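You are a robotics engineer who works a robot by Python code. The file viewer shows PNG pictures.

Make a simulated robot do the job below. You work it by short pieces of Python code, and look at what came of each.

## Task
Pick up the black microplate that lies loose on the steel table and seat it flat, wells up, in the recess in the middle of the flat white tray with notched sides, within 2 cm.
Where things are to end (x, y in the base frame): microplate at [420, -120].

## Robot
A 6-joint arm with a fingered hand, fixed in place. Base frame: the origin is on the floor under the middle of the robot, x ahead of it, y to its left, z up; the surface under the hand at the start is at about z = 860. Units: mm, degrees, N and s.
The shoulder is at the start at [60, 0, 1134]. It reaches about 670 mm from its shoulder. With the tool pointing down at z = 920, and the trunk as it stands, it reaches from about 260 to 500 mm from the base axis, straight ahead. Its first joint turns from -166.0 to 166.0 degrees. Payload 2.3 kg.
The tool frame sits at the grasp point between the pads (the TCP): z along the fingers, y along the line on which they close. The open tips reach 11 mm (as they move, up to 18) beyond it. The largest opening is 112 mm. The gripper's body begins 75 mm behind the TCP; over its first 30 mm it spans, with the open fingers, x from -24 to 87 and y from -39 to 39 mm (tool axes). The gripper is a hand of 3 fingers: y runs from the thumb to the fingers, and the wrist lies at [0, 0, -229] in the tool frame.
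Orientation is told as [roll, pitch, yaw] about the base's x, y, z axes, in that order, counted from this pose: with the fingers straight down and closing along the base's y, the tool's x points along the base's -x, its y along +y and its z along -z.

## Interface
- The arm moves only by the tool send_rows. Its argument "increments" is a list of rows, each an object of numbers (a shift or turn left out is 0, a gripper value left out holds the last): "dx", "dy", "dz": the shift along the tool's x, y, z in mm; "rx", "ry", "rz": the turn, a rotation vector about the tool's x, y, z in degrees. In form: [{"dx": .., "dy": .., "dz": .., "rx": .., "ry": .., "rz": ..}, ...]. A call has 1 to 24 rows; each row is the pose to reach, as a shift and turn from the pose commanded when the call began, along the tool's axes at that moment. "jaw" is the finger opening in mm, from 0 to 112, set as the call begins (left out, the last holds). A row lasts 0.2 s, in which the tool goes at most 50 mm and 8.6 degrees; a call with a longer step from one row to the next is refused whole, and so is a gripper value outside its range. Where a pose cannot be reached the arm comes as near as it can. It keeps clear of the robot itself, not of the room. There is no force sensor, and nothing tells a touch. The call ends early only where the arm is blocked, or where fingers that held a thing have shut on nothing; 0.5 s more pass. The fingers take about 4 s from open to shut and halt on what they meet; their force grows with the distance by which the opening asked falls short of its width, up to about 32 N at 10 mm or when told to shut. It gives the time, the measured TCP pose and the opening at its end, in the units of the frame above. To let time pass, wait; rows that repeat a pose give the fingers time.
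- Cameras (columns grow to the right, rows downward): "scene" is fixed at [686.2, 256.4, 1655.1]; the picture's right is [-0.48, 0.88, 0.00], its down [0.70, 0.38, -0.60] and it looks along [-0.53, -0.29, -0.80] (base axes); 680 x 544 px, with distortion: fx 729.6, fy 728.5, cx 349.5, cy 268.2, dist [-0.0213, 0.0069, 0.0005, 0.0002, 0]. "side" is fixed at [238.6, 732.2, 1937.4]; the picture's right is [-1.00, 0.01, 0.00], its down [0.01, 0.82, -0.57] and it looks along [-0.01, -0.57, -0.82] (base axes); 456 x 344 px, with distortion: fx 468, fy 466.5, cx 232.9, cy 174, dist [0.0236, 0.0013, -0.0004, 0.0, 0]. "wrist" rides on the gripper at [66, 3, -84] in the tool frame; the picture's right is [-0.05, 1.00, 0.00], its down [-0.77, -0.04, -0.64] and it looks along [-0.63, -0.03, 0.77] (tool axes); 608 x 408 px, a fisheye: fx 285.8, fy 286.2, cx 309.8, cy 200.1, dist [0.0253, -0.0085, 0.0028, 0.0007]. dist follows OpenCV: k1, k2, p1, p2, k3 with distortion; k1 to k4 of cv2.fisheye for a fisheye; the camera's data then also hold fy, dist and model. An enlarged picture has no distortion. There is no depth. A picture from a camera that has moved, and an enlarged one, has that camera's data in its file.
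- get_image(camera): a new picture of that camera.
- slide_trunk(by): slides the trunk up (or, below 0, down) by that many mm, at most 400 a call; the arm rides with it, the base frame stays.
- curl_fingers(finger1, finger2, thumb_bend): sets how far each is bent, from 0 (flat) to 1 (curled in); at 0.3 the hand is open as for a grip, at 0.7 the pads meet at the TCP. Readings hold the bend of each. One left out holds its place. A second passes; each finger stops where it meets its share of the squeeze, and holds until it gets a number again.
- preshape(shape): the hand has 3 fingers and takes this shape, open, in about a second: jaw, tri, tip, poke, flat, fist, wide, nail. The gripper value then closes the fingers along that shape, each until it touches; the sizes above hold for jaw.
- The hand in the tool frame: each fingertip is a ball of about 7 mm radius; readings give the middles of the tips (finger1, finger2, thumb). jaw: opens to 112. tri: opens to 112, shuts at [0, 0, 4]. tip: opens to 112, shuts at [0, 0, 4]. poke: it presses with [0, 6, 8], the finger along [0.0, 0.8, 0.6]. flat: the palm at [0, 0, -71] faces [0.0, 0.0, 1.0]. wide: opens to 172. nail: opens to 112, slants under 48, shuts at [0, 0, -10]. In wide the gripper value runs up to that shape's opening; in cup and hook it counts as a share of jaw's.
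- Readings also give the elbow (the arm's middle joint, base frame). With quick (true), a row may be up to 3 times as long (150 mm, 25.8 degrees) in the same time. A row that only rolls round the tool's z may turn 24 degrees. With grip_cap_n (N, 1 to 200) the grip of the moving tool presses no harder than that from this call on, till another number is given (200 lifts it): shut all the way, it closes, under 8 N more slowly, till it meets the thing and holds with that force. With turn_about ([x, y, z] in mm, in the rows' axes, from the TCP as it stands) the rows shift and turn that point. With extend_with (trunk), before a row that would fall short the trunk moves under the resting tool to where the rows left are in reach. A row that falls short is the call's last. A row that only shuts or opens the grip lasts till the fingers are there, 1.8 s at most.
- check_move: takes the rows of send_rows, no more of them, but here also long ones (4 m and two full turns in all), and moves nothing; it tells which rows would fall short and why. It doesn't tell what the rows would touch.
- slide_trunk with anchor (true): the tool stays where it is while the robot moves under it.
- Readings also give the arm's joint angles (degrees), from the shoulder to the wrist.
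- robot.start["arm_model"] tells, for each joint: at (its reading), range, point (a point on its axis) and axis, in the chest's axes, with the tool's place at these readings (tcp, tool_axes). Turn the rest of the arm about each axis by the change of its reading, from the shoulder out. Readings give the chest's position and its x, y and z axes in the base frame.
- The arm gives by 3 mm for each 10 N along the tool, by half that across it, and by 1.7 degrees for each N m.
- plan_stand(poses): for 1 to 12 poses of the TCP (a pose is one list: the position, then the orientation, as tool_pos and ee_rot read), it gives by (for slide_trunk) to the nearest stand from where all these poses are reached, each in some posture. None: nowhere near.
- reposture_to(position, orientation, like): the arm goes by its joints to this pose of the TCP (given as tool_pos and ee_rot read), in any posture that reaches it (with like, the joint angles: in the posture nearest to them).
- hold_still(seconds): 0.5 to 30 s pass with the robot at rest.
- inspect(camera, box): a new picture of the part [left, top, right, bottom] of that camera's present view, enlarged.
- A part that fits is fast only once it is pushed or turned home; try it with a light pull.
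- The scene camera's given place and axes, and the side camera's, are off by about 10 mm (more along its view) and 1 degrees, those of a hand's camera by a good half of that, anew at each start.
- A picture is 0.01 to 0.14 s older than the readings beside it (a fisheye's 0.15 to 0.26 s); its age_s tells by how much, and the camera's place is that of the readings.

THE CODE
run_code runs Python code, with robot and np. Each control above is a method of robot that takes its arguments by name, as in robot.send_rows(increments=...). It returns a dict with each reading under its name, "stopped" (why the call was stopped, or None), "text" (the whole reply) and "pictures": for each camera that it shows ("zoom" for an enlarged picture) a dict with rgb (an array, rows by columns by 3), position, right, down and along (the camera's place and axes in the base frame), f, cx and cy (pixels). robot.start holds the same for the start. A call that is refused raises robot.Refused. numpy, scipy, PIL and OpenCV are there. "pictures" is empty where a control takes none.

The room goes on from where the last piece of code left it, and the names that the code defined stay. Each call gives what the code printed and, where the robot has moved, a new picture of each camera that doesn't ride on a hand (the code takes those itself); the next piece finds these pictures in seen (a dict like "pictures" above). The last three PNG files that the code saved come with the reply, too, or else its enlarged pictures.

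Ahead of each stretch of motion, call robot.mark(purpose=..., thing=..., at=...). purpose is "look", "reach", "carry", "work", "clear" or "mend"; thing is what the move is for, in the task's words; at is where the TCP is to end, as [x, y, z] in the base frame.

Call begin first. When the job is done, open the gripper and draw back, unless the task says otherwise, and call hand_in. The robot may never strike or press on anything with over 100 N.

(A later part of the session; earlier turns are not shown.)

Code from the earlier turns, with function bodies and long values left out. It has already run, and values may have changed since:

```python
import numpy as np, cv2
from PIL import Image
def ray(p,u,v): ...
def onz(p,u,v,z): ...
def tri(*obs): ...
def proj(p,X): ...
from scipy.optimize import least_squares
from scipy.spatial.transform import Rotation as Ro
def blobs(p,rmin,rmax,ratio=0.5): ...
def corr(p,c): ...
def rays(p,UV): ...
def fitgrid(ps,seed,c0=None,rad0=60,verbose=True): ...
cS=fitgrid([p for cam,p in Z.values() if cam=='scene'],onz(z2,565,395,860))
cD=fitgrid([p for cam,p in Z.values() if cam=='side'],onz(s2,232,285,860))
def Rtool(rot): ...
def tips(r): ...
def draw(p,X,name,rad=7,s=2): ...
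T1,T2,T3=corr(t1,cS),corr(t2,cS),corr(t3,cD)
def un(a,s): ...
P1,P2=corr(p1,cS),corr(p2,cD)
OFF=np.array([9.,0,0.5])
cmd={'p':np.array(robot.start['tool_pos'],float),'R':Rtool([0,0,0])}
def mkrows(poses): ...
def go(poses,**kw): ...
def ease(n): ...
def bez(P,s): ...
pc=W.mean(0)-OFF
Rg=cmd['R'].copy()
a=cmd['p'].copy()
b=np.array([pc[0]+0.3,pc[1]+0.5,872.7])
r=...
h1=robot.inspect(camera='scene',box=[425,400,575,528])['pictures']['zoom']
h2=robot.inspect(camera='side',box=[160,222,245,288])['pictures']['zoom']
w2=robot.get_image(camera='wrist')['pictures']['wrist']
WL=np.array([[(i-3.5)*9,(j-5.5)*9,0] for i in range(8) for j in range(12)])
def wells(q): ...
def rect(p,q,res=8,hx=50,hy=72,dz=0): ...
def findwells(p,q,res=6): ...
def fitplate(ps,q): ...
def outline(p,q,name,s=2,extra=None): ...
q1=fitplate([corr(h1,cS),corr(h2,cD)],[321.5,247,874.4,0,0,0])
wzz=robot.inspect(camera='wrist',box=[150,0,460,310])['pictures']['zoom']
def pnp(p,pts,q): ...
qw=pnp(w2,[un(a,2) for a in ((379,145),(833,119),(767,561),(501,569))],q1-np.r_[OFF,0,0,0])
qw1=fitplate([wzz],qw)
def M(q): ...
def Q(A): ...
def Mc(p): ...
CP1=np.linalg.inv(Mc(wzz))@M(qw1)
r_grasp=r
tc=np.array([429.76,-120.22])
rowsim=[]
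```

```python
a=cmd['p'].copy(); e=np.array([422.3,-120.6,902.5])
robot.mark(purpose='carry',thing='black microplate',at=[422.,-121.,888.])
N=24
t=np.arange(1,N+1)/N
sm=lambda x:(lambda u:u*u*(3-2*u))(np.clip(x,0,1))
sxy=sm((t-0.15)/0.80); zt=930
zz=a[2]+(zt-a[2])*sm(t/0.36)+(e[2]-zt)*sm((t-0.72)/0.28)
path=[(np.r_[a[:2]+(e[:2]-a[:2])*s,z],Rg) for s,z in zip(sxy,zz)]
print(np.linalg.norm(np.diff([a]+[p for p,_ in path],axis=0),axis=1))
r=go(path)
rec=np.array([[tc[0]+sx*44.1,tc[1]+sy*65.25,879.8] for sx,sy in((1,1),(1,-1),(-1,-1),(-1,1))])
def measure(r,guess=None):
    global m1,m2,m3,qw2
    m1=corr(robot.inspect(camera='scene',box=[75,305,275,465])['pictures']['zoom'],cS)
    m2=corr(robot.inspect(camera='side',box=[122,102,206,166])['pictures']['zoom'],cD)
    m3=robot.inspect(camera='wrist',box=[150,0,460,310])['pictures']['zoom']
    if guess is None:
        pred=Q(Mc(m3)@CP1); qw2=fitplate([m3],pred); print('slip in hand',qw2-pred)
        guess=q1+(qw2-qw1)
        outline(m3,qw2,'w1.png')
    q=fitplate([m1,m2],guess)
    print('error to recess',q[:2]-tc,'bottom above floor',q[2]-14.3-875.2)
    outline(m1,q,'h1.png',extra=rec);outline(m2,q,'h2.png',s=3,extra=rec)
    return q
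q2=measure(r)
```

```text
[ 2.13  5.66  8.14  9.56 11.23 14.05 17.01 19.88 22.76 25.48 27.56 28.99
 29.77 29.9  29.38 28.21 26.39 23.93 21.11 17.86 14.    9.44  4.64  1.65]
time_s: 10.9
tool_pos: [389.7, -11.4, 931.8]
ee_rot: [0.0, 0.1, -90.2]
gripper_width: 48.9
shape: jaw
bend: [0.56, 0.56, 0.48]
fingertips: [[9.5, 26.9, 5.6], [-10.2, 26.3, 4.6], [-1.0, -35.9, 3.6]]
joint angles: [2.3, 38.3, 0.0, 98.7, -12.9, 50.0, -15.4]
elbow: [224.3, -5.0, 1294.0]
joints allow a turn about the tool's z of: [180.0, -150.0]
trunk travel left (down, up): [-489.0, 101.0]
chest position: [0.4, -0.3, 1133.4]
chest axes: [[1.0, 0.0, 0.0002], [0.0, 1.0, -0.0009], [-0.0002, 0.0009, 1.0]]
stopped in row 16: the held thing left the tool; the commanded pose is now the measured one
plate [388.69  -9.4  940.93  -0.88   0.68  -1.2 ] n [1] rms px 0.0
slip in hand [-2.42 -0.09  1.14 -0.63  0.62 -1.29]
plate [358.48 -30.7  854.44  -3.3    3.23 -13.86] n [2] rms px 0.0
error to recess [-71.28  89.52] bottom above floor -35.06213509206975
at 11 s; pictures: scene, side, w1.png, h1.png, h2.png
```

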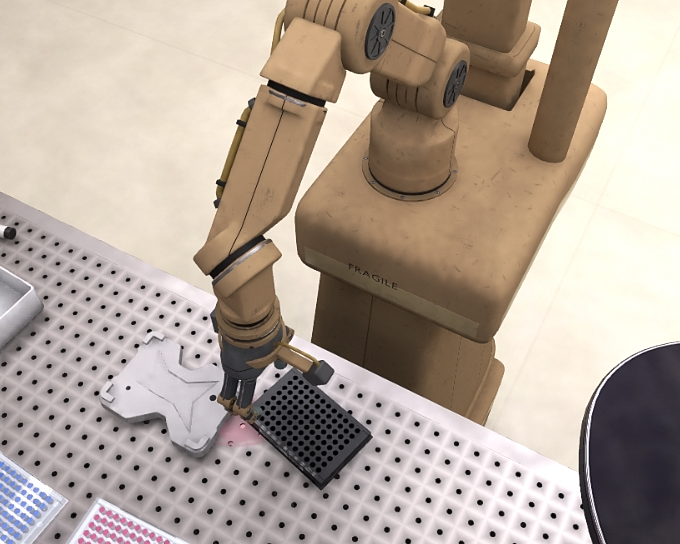

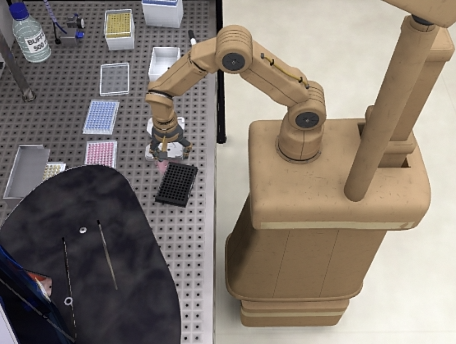

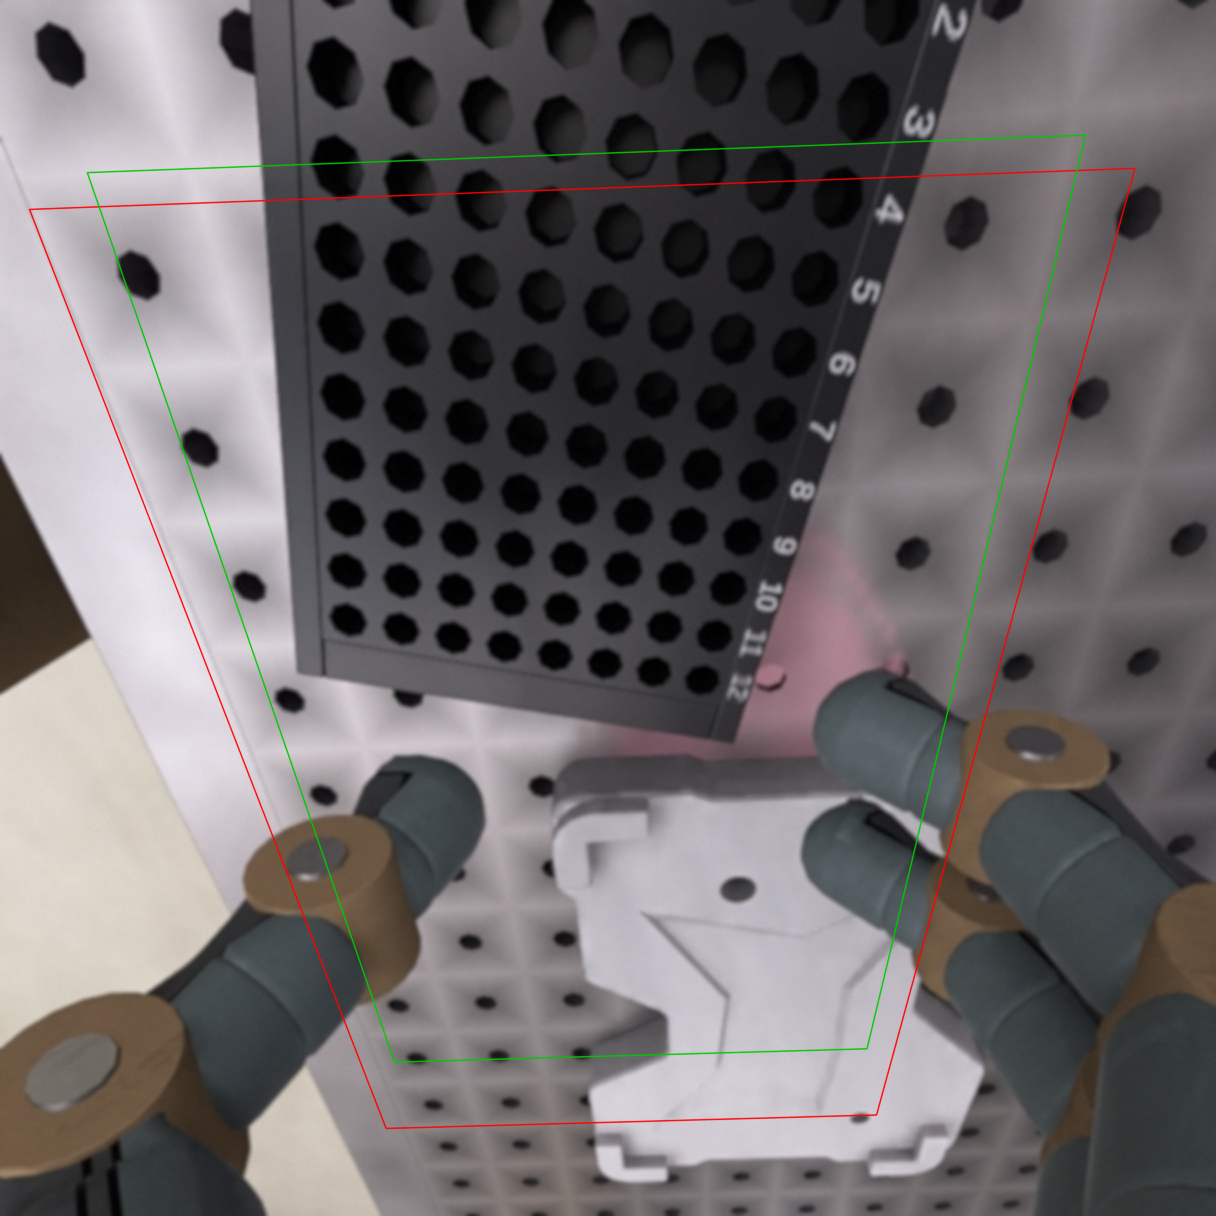

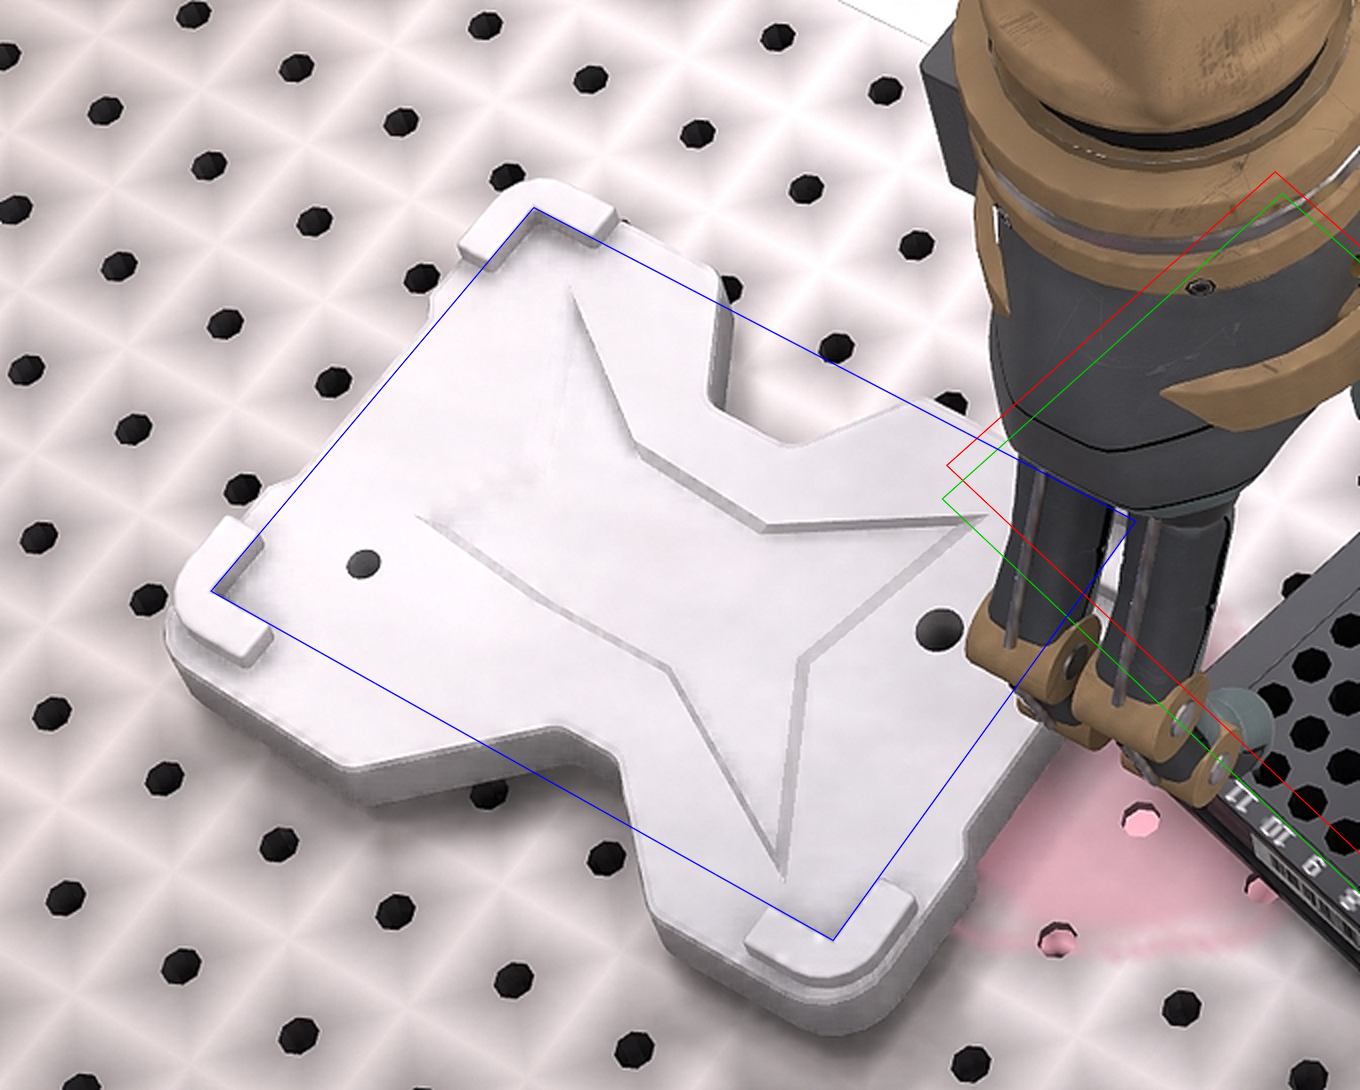

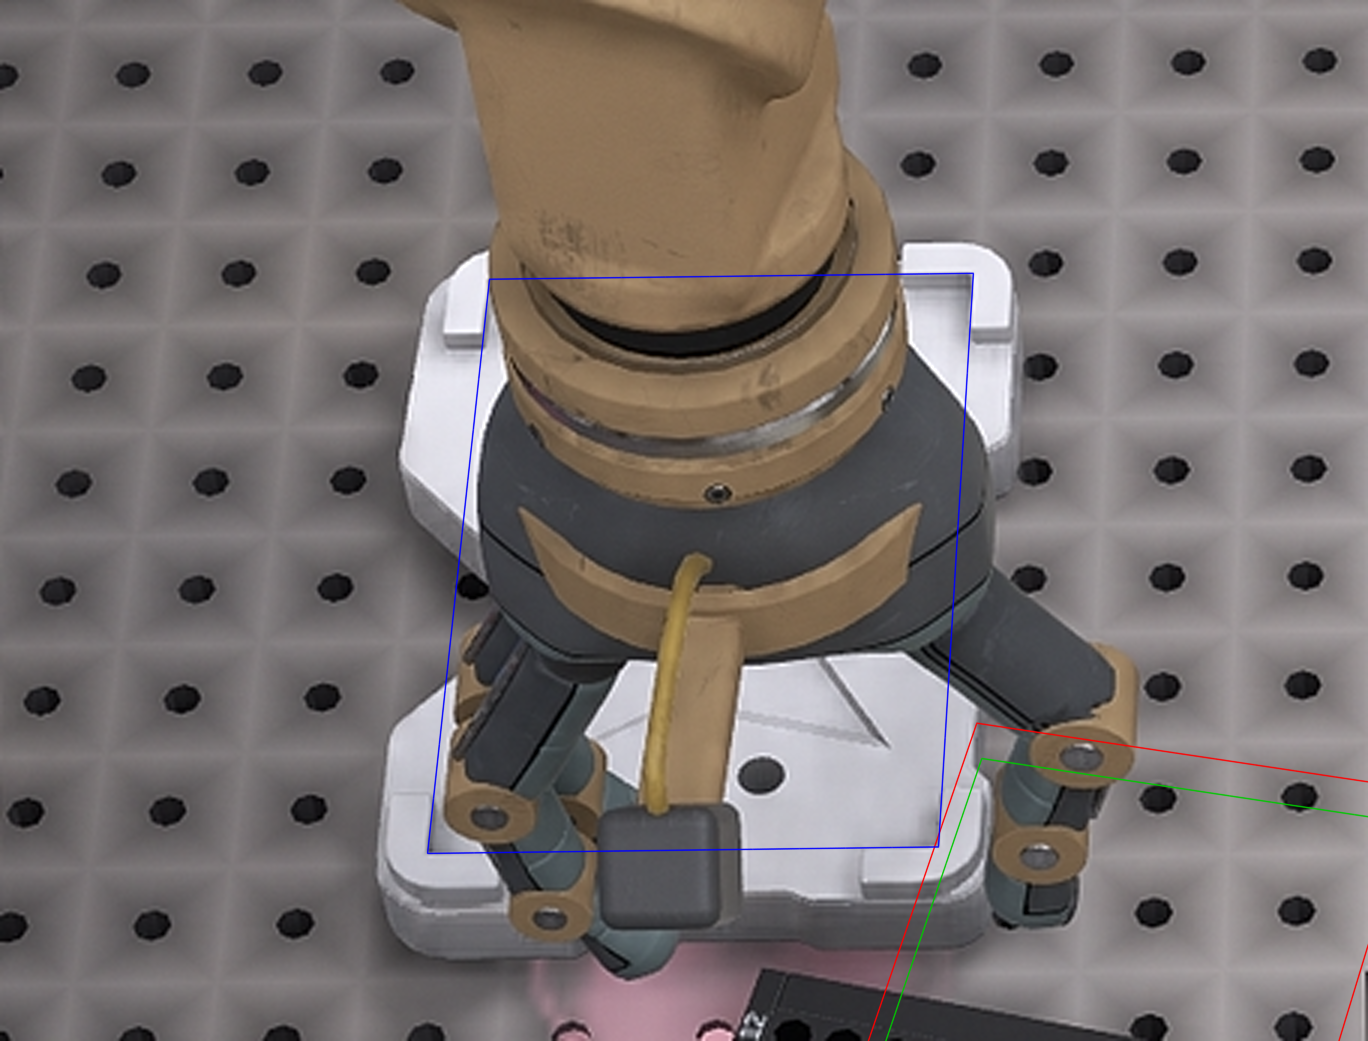

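```python
cmd['p']=np.array(r['tool_pos'],float);cmd['R']=Rtool(r['ee_rot'])
r_drop=r
def setcam(p,A):
    q=dict(p);q['right'],q['down'],q['along'],q['position']=A[:3,0],A[:3,1],A[:3,2],A[:3,3];return q
Ag=M(q1)@np.linalg.inv(CP1)
Aoff=np.eye(4);Aoff[:3,3]=OFF
XW=np.linalg.inv(Aoff@Mc(wzz))@Ag   # correction of the wrist camera in its own frame
def wc(p): return setcam(p,Aoff@Mc(p)@XW)
W2=wc(w2);H2=corr(h2,cD)
for n,a,b in (('f1 dist',(950,360),(197,379)),('f1 mid',(1034,492),(187,329)),('th dist',(339,432),(628,337)),('th mid',(256,568),(641,287))):
    print(n,*tri((W2,*un(a,2)),(H2,*un(b,2))))
print(tips(r_grasp)+OFF)
draw(wc(wzz),tips(r_grasp)+OFF,'a1.png');draw(wc(m3),tips(r_drop)+OFF,'a2.png')
n1=corr(robot.inspect(camera='scene',box=[225,355,395,495])['pictures']['zoom'],cS)
n2=corr(robot.inspect(camera='side',box=[135,148,219,212])['pictures']['zoom'],cD)
Image.fromarray(cv2.resize(n2['rgb'],None,fx=3,fy=3,interpolation=cv2.INTER_CUBIC)).save('n2.png')
```

```text
f1 dist [374.44 262.7  884.57] [0.2, 0.2]
f1 mid [373.82 263.12 913.04] [0.1, 0.1]
th dist [275.09 254.84 886.95] [0.2, 0.2]
th mid [271.58 254.98 914.6 ] [0.1, 0.1]
[[365.53 256.04 869.76]
 [366.37 236.23 870.23]
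 [275.2  246.65 870.  ]]
at 12 s; pictures: a1.png, a2.png, n2.png
```

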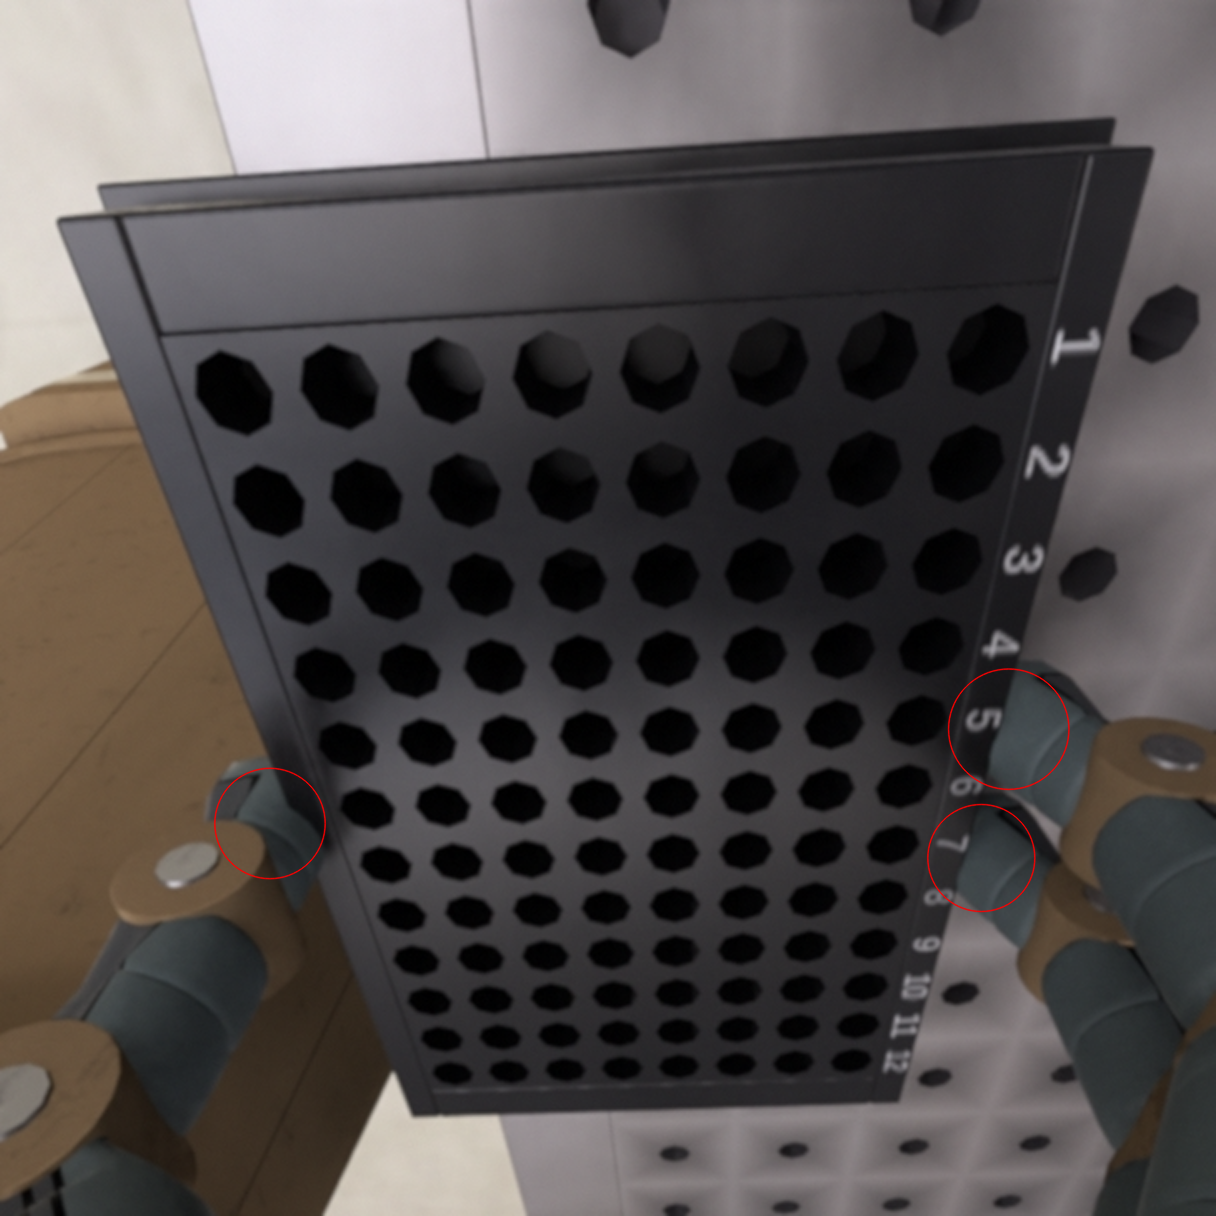

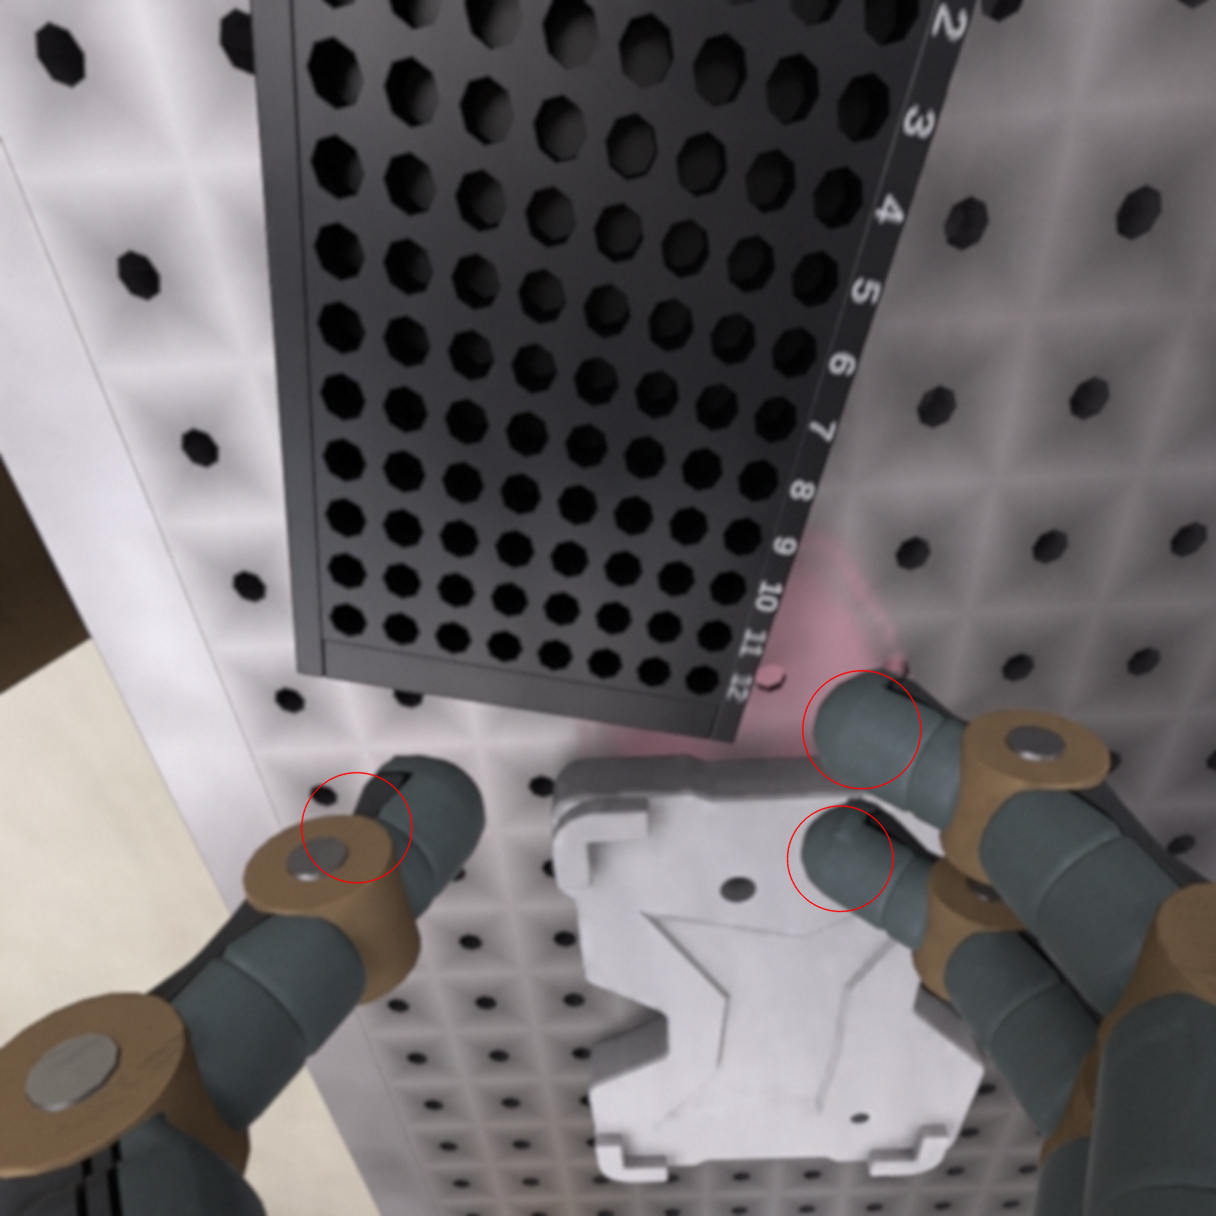

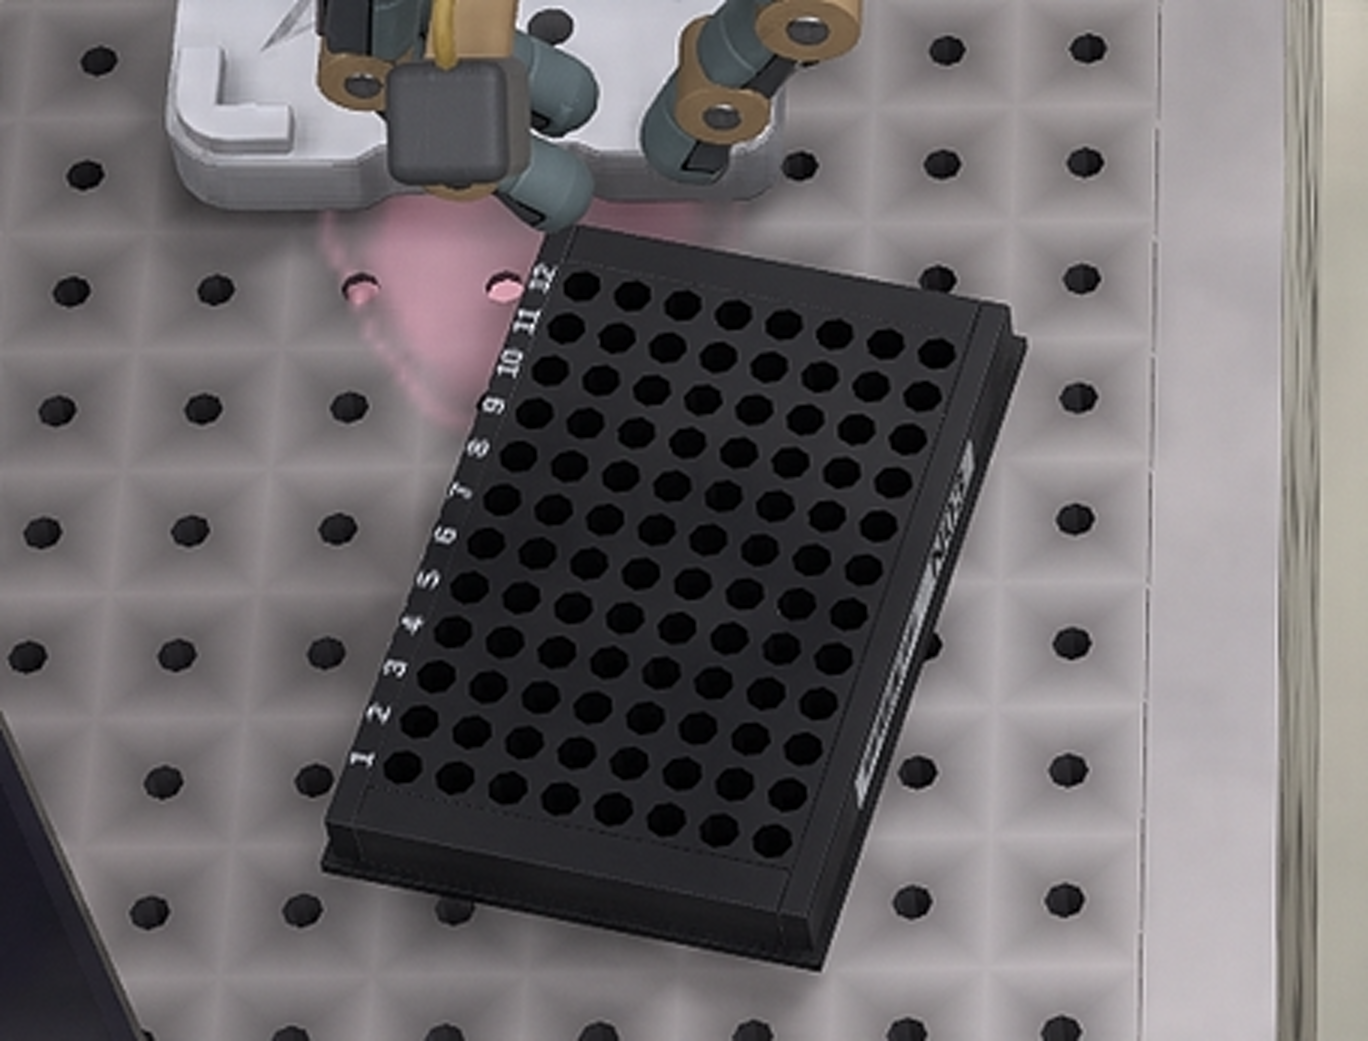

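```python
qa=pnp(n2,[un(a,3) for a in ((771,841),(402,767),(581,286),(937,354))],np.array([392,25,874.3,0,0,-13.]));print(qa)
cc=np.mean([onz(n2,*un(a,3),874.3) for a in ((771,841),(402,767),(581,286),(937,354))],0)
q3=fitplate([n1,n2],np.r_[cc,0,0,qa[5]])
g=robot.get_image(camera='wrist');print(g['text'])
outline(n1,q3,'n1.png',extra=rec)
Image.fromarray(cv2.resize(g['pictures']['wrist']['rgb'],None,fx=2,fy=2,interpolation=cv2.INTER_CUBIC)).save('w1.png')
```

```text
[390.52  36.52 874.8    0.    -0.06 -13.84]
plate [390.56  35.94 874.05  -0.09   0.01 -13.77] n [93, 91] rms px 0.14
taken
at 12 s; pictures: n1.png, w1.png
```

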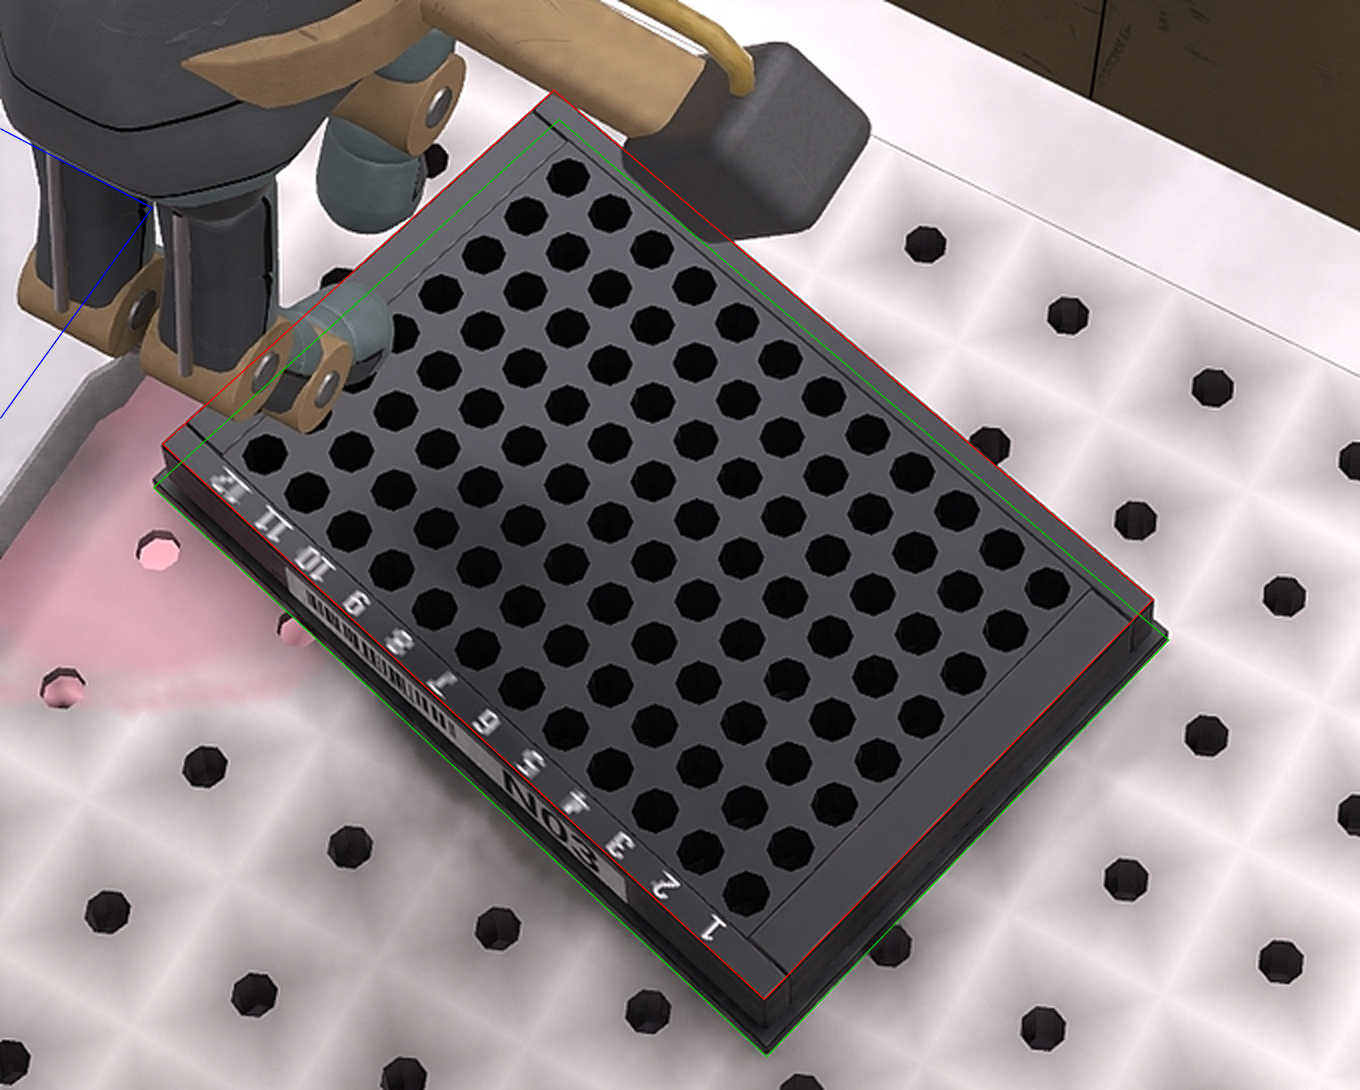

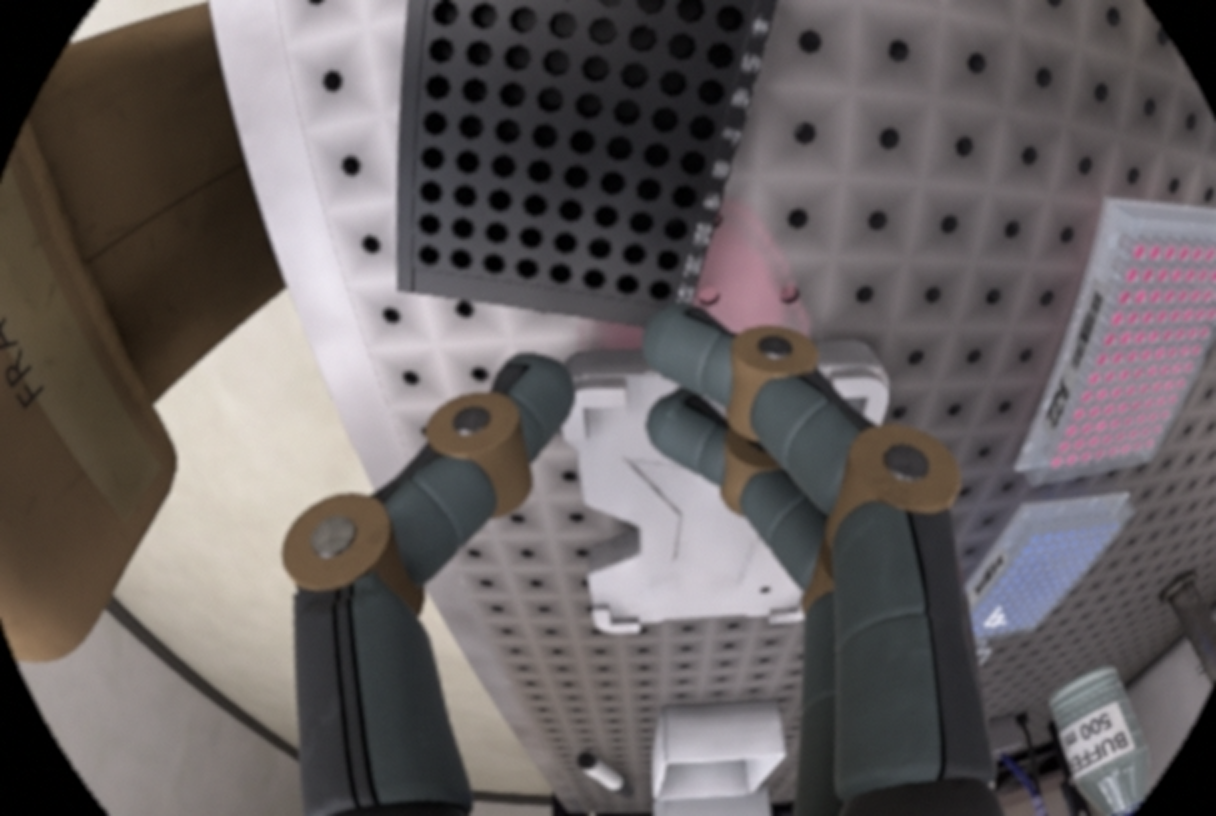

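```python
def go(poses,**kw):
    r=robot.send_rows(increments=mkrows(poses),**kw)
    if r['stopped'] and 'measured' in r['text']: cmd['p'],cmd['R']=np.array(r['tool_pos'],float),Rtool(r['ee_rot'])
    else: cmd['p'],cmd['R']=np.array(poses[-1][0],float),poses[-1][1]
    print({k:r[k] for k in('time_s','tool_pos','ee_rot','gripper_width','bend','fingertips','stopped')});return r
yaw=-90+q3[5]
R2=Rtool([0,0,yaw])
gp=np.r_[(q3[:3]-OFF)[:2],871.5]+R2@np.array([0,1.0,0])
robot.mark(purpose='mend',thing='black microplate',at=[float(x) for x in gp])
a=cmd['p'].copy();hv=np.r_[gp[:2],893.]
path=[(bez([a,[hv[0],hv[1],925],hv],s),Rtool([0,0,-90.2+(yaw+90.2)*s])) for s in ease(14)]
r=go(path,jaw=100)
print(gp,tips(r)+OFF)
def views():
    global n1,n2,n3
    n1=corr(robot.inspect(camera='scene',box=[225,355,395,495])['pictures']['zoom'],cS)
    n2=corr(robot.inspect(camera='side',box=[135,148,219,212])['pictures']['zoom'],cD)
    n3=robot.inspect(camera='wrist',box=[140,0,490,320])['pictures']['zoom']
views()
draw(n1,tips(r)+OFF,'h1.png');draw(n2,tips(r)+OFF,'h2.png',s=3);draw(wc(n3),tips(r)+OFF,'w1.png')
qq=fitplate([wc(n3)],q3)
```

```text
{'time_s': 15.5, 'tool_pos': [383.3, 36.4, 894.8], 'ee_rot': [0.2, -0.3, -103.7], 'gripper_width': 99.5, 'bend': [0.34, 0.34, 0.35], 'fingertips': [[10.5, 57.6, 3.7], [-9.9, 56.0, 4.9], [0.4, -58.1, 3.9]], 'stopped': None}
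[382.54  35.7  871.5 ] [[450.76  32.94 891.75]
 [444.37  13.49 890.65]
 [335.96  50.52 891.2 ]]
plate [390.38  35.11 874.29  -0.23   0.2  -13.68] n [80] rms px 0.32
at 15 s; pictures: scene, side, h1.png, h2.png, w1.png
```

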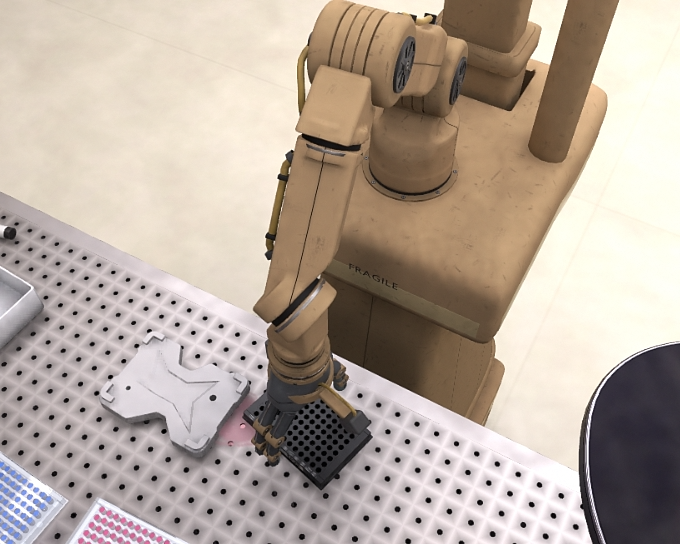

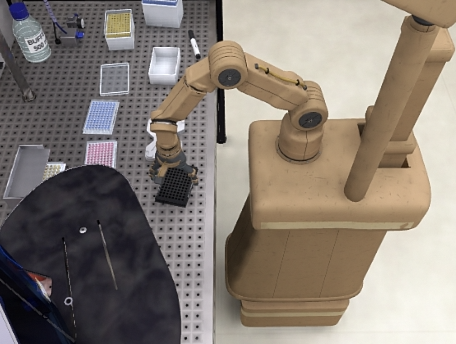

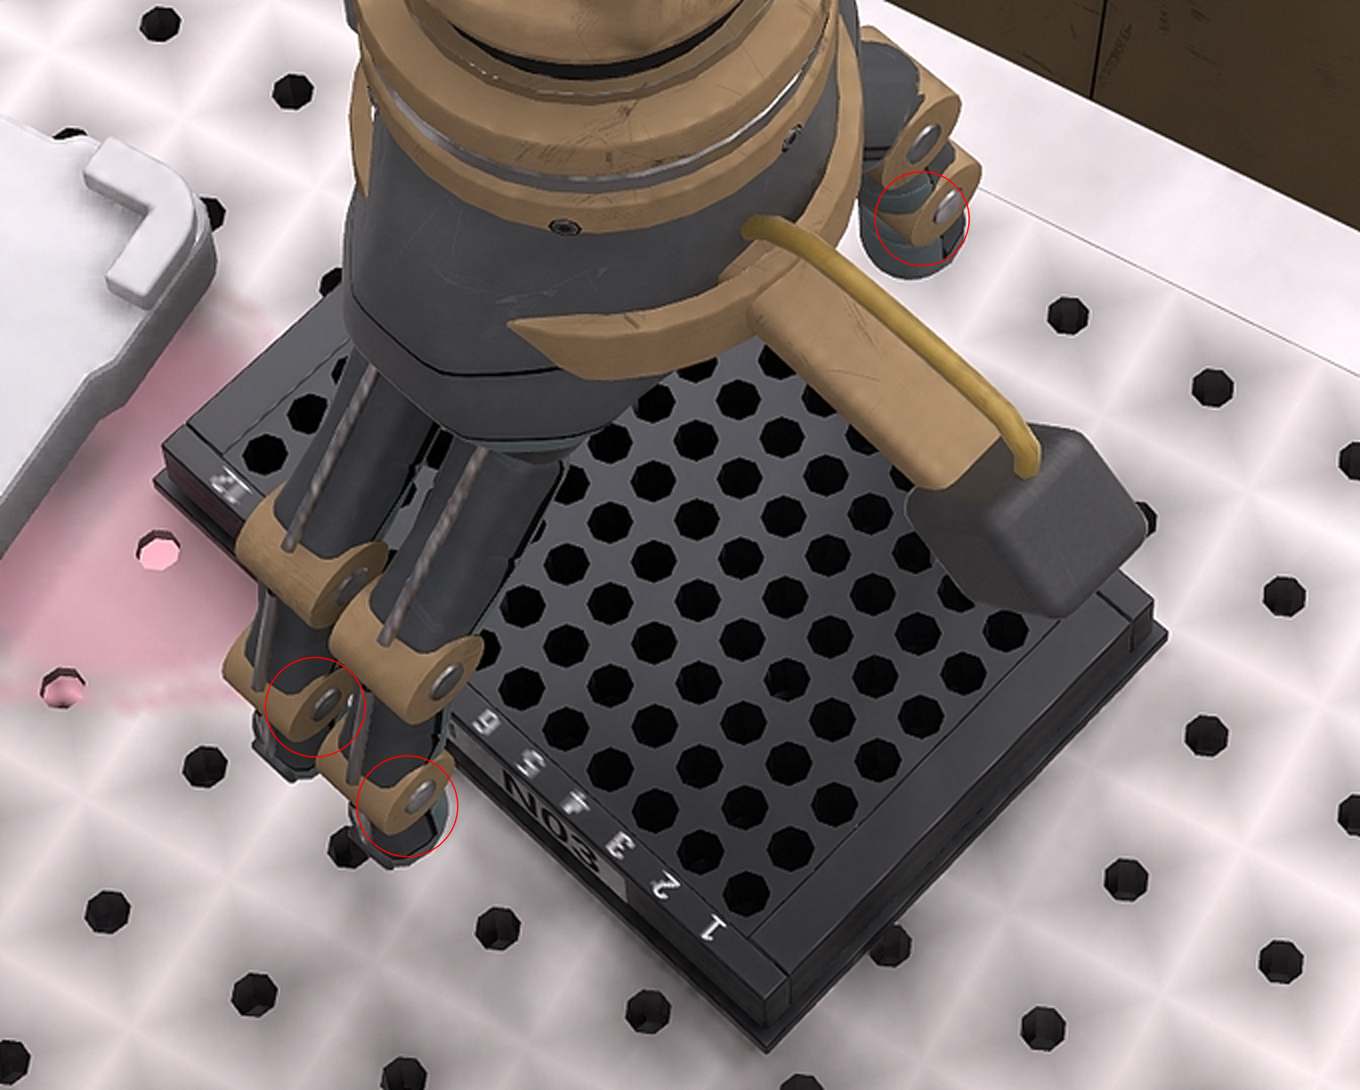

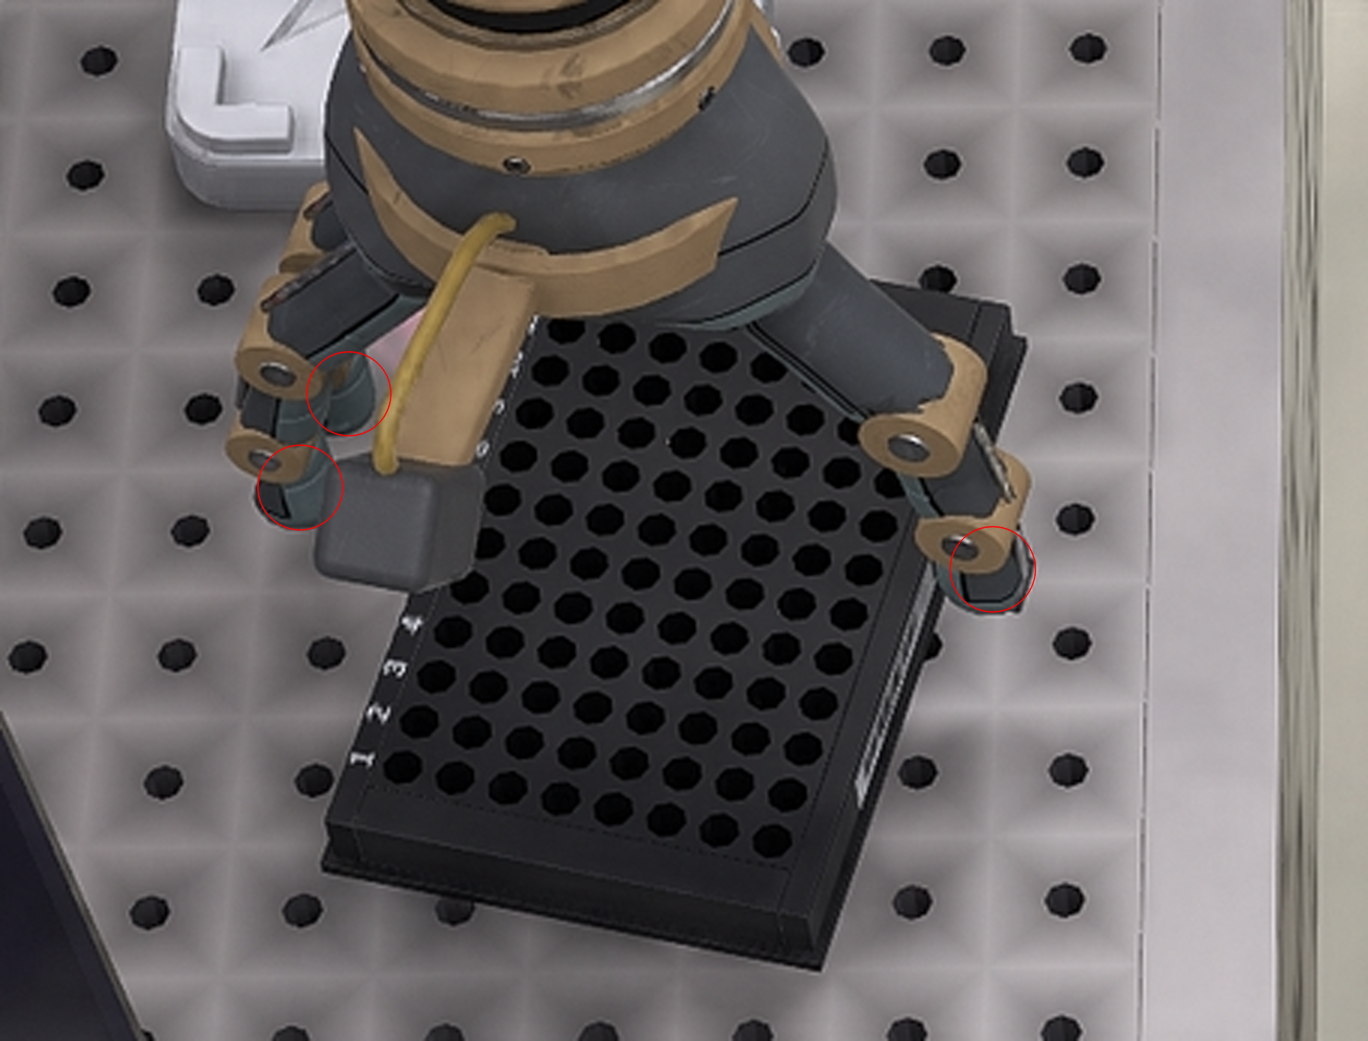

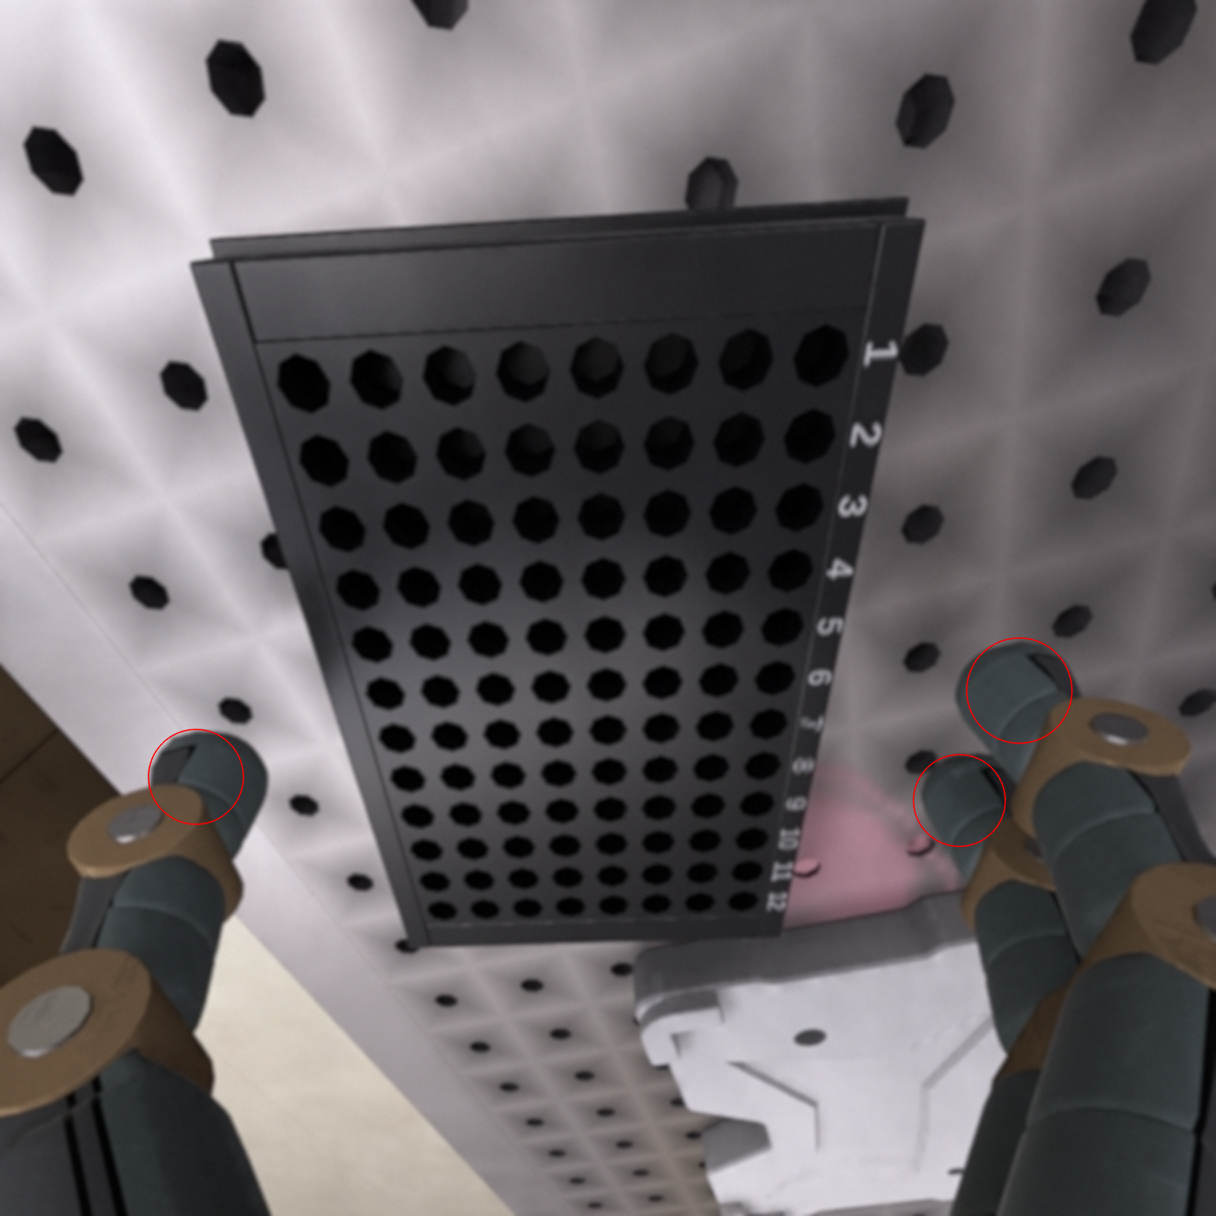

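```python
a=cmd['p'].copy(); b=np.array([gp[0]-0.8,gp[1]-0.6,870.2])
robot.mark(purpose='mend',thing='black microplate',at=[float(x) for x in b])
r=go([(a+(b-a)*s,R2) for s in ease(5)])
if r['stopped'] is None:
    r=go([(b,R2)],jaw=0,grip_cap_n=10)
def Mt(r):
    A=np.eye(4);A[:3,:3]=Rtool(r['ee_rot']);A[:3,3]=np.array(r['tool_pos'])+OFF;return A
TC=np.linalg.inv(Mt(r_grasp))@Ag
Aup=np.eye(4);Aup[:3,:3]=Rtool([0,0,-90])
def inhand(guess,name='w1.png'):
    # plate pose from the TCP, in axes that equal the base's when yaw is -90
    p=setcam(robot.inspect(camera='wrist',box=[140,0,490,320])['pictures']['zoom'],Aup@TC)
    print('in hand:',end=' ');q=fitplate([p],guess);Image.fromarray(cv2.resize(p['rgb'],None,fx=2,fy=2,interpolation=cv2.INTER_CUBIC)).save(name);return q
ih0=Q(Aup@TC@CP1);print('first grip',ih0)
ih1=inhand(ih0+[0,-1,2,0,0,0])
views();q4=fitplate([n1,n2],q3)
Image.fromarray(cv2.resize(n2['rgb'],None,fx=3,fy=3,interpolation=cv2.INTER_CUBIC)).save('n2.png')
```

```text
{'time_s': 16.8, 'tool_pos': [383.4, 35.6, 870.4], 'ee_rot': [0.1, -0.3, -103.7], 'gripper_width': 99.5, 'bend': [0.34, 0.34, 0.35], 'fingertips': [[10.5, 57.6, 3.7], [-9.9, 56.0, 4.9], [0.4, -58.1, 3.9]], 'stopped': None}
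{'time_s': 18.6, 'tool_pos': [384.0, 34.4, 872.1], 'ee_rot': [0.1, 0.1, -103.6], 'gripper_width': 74.8, 'bend': [0.44, 0.44, 0.42], 'fingertips': [[10.6, 43.9, 3.9], [-10.7, 44.2, 4.1], [-0.3, -47.7, 3.0]], 'stopped': None}
first grip [-1.15  1.02  0.06  0.16  0.14  0.16]
in hand: plate [-1.49  1.05  1.64  0.3   0.33 -0.14] n [80] rms px 0.27
plate [392.28  35.51 874.12  -0.14  -0.   -13.69] n [38, 61] rms px 0.15
at 19 s; pictures: scene, side, w1.png, n2.png
```

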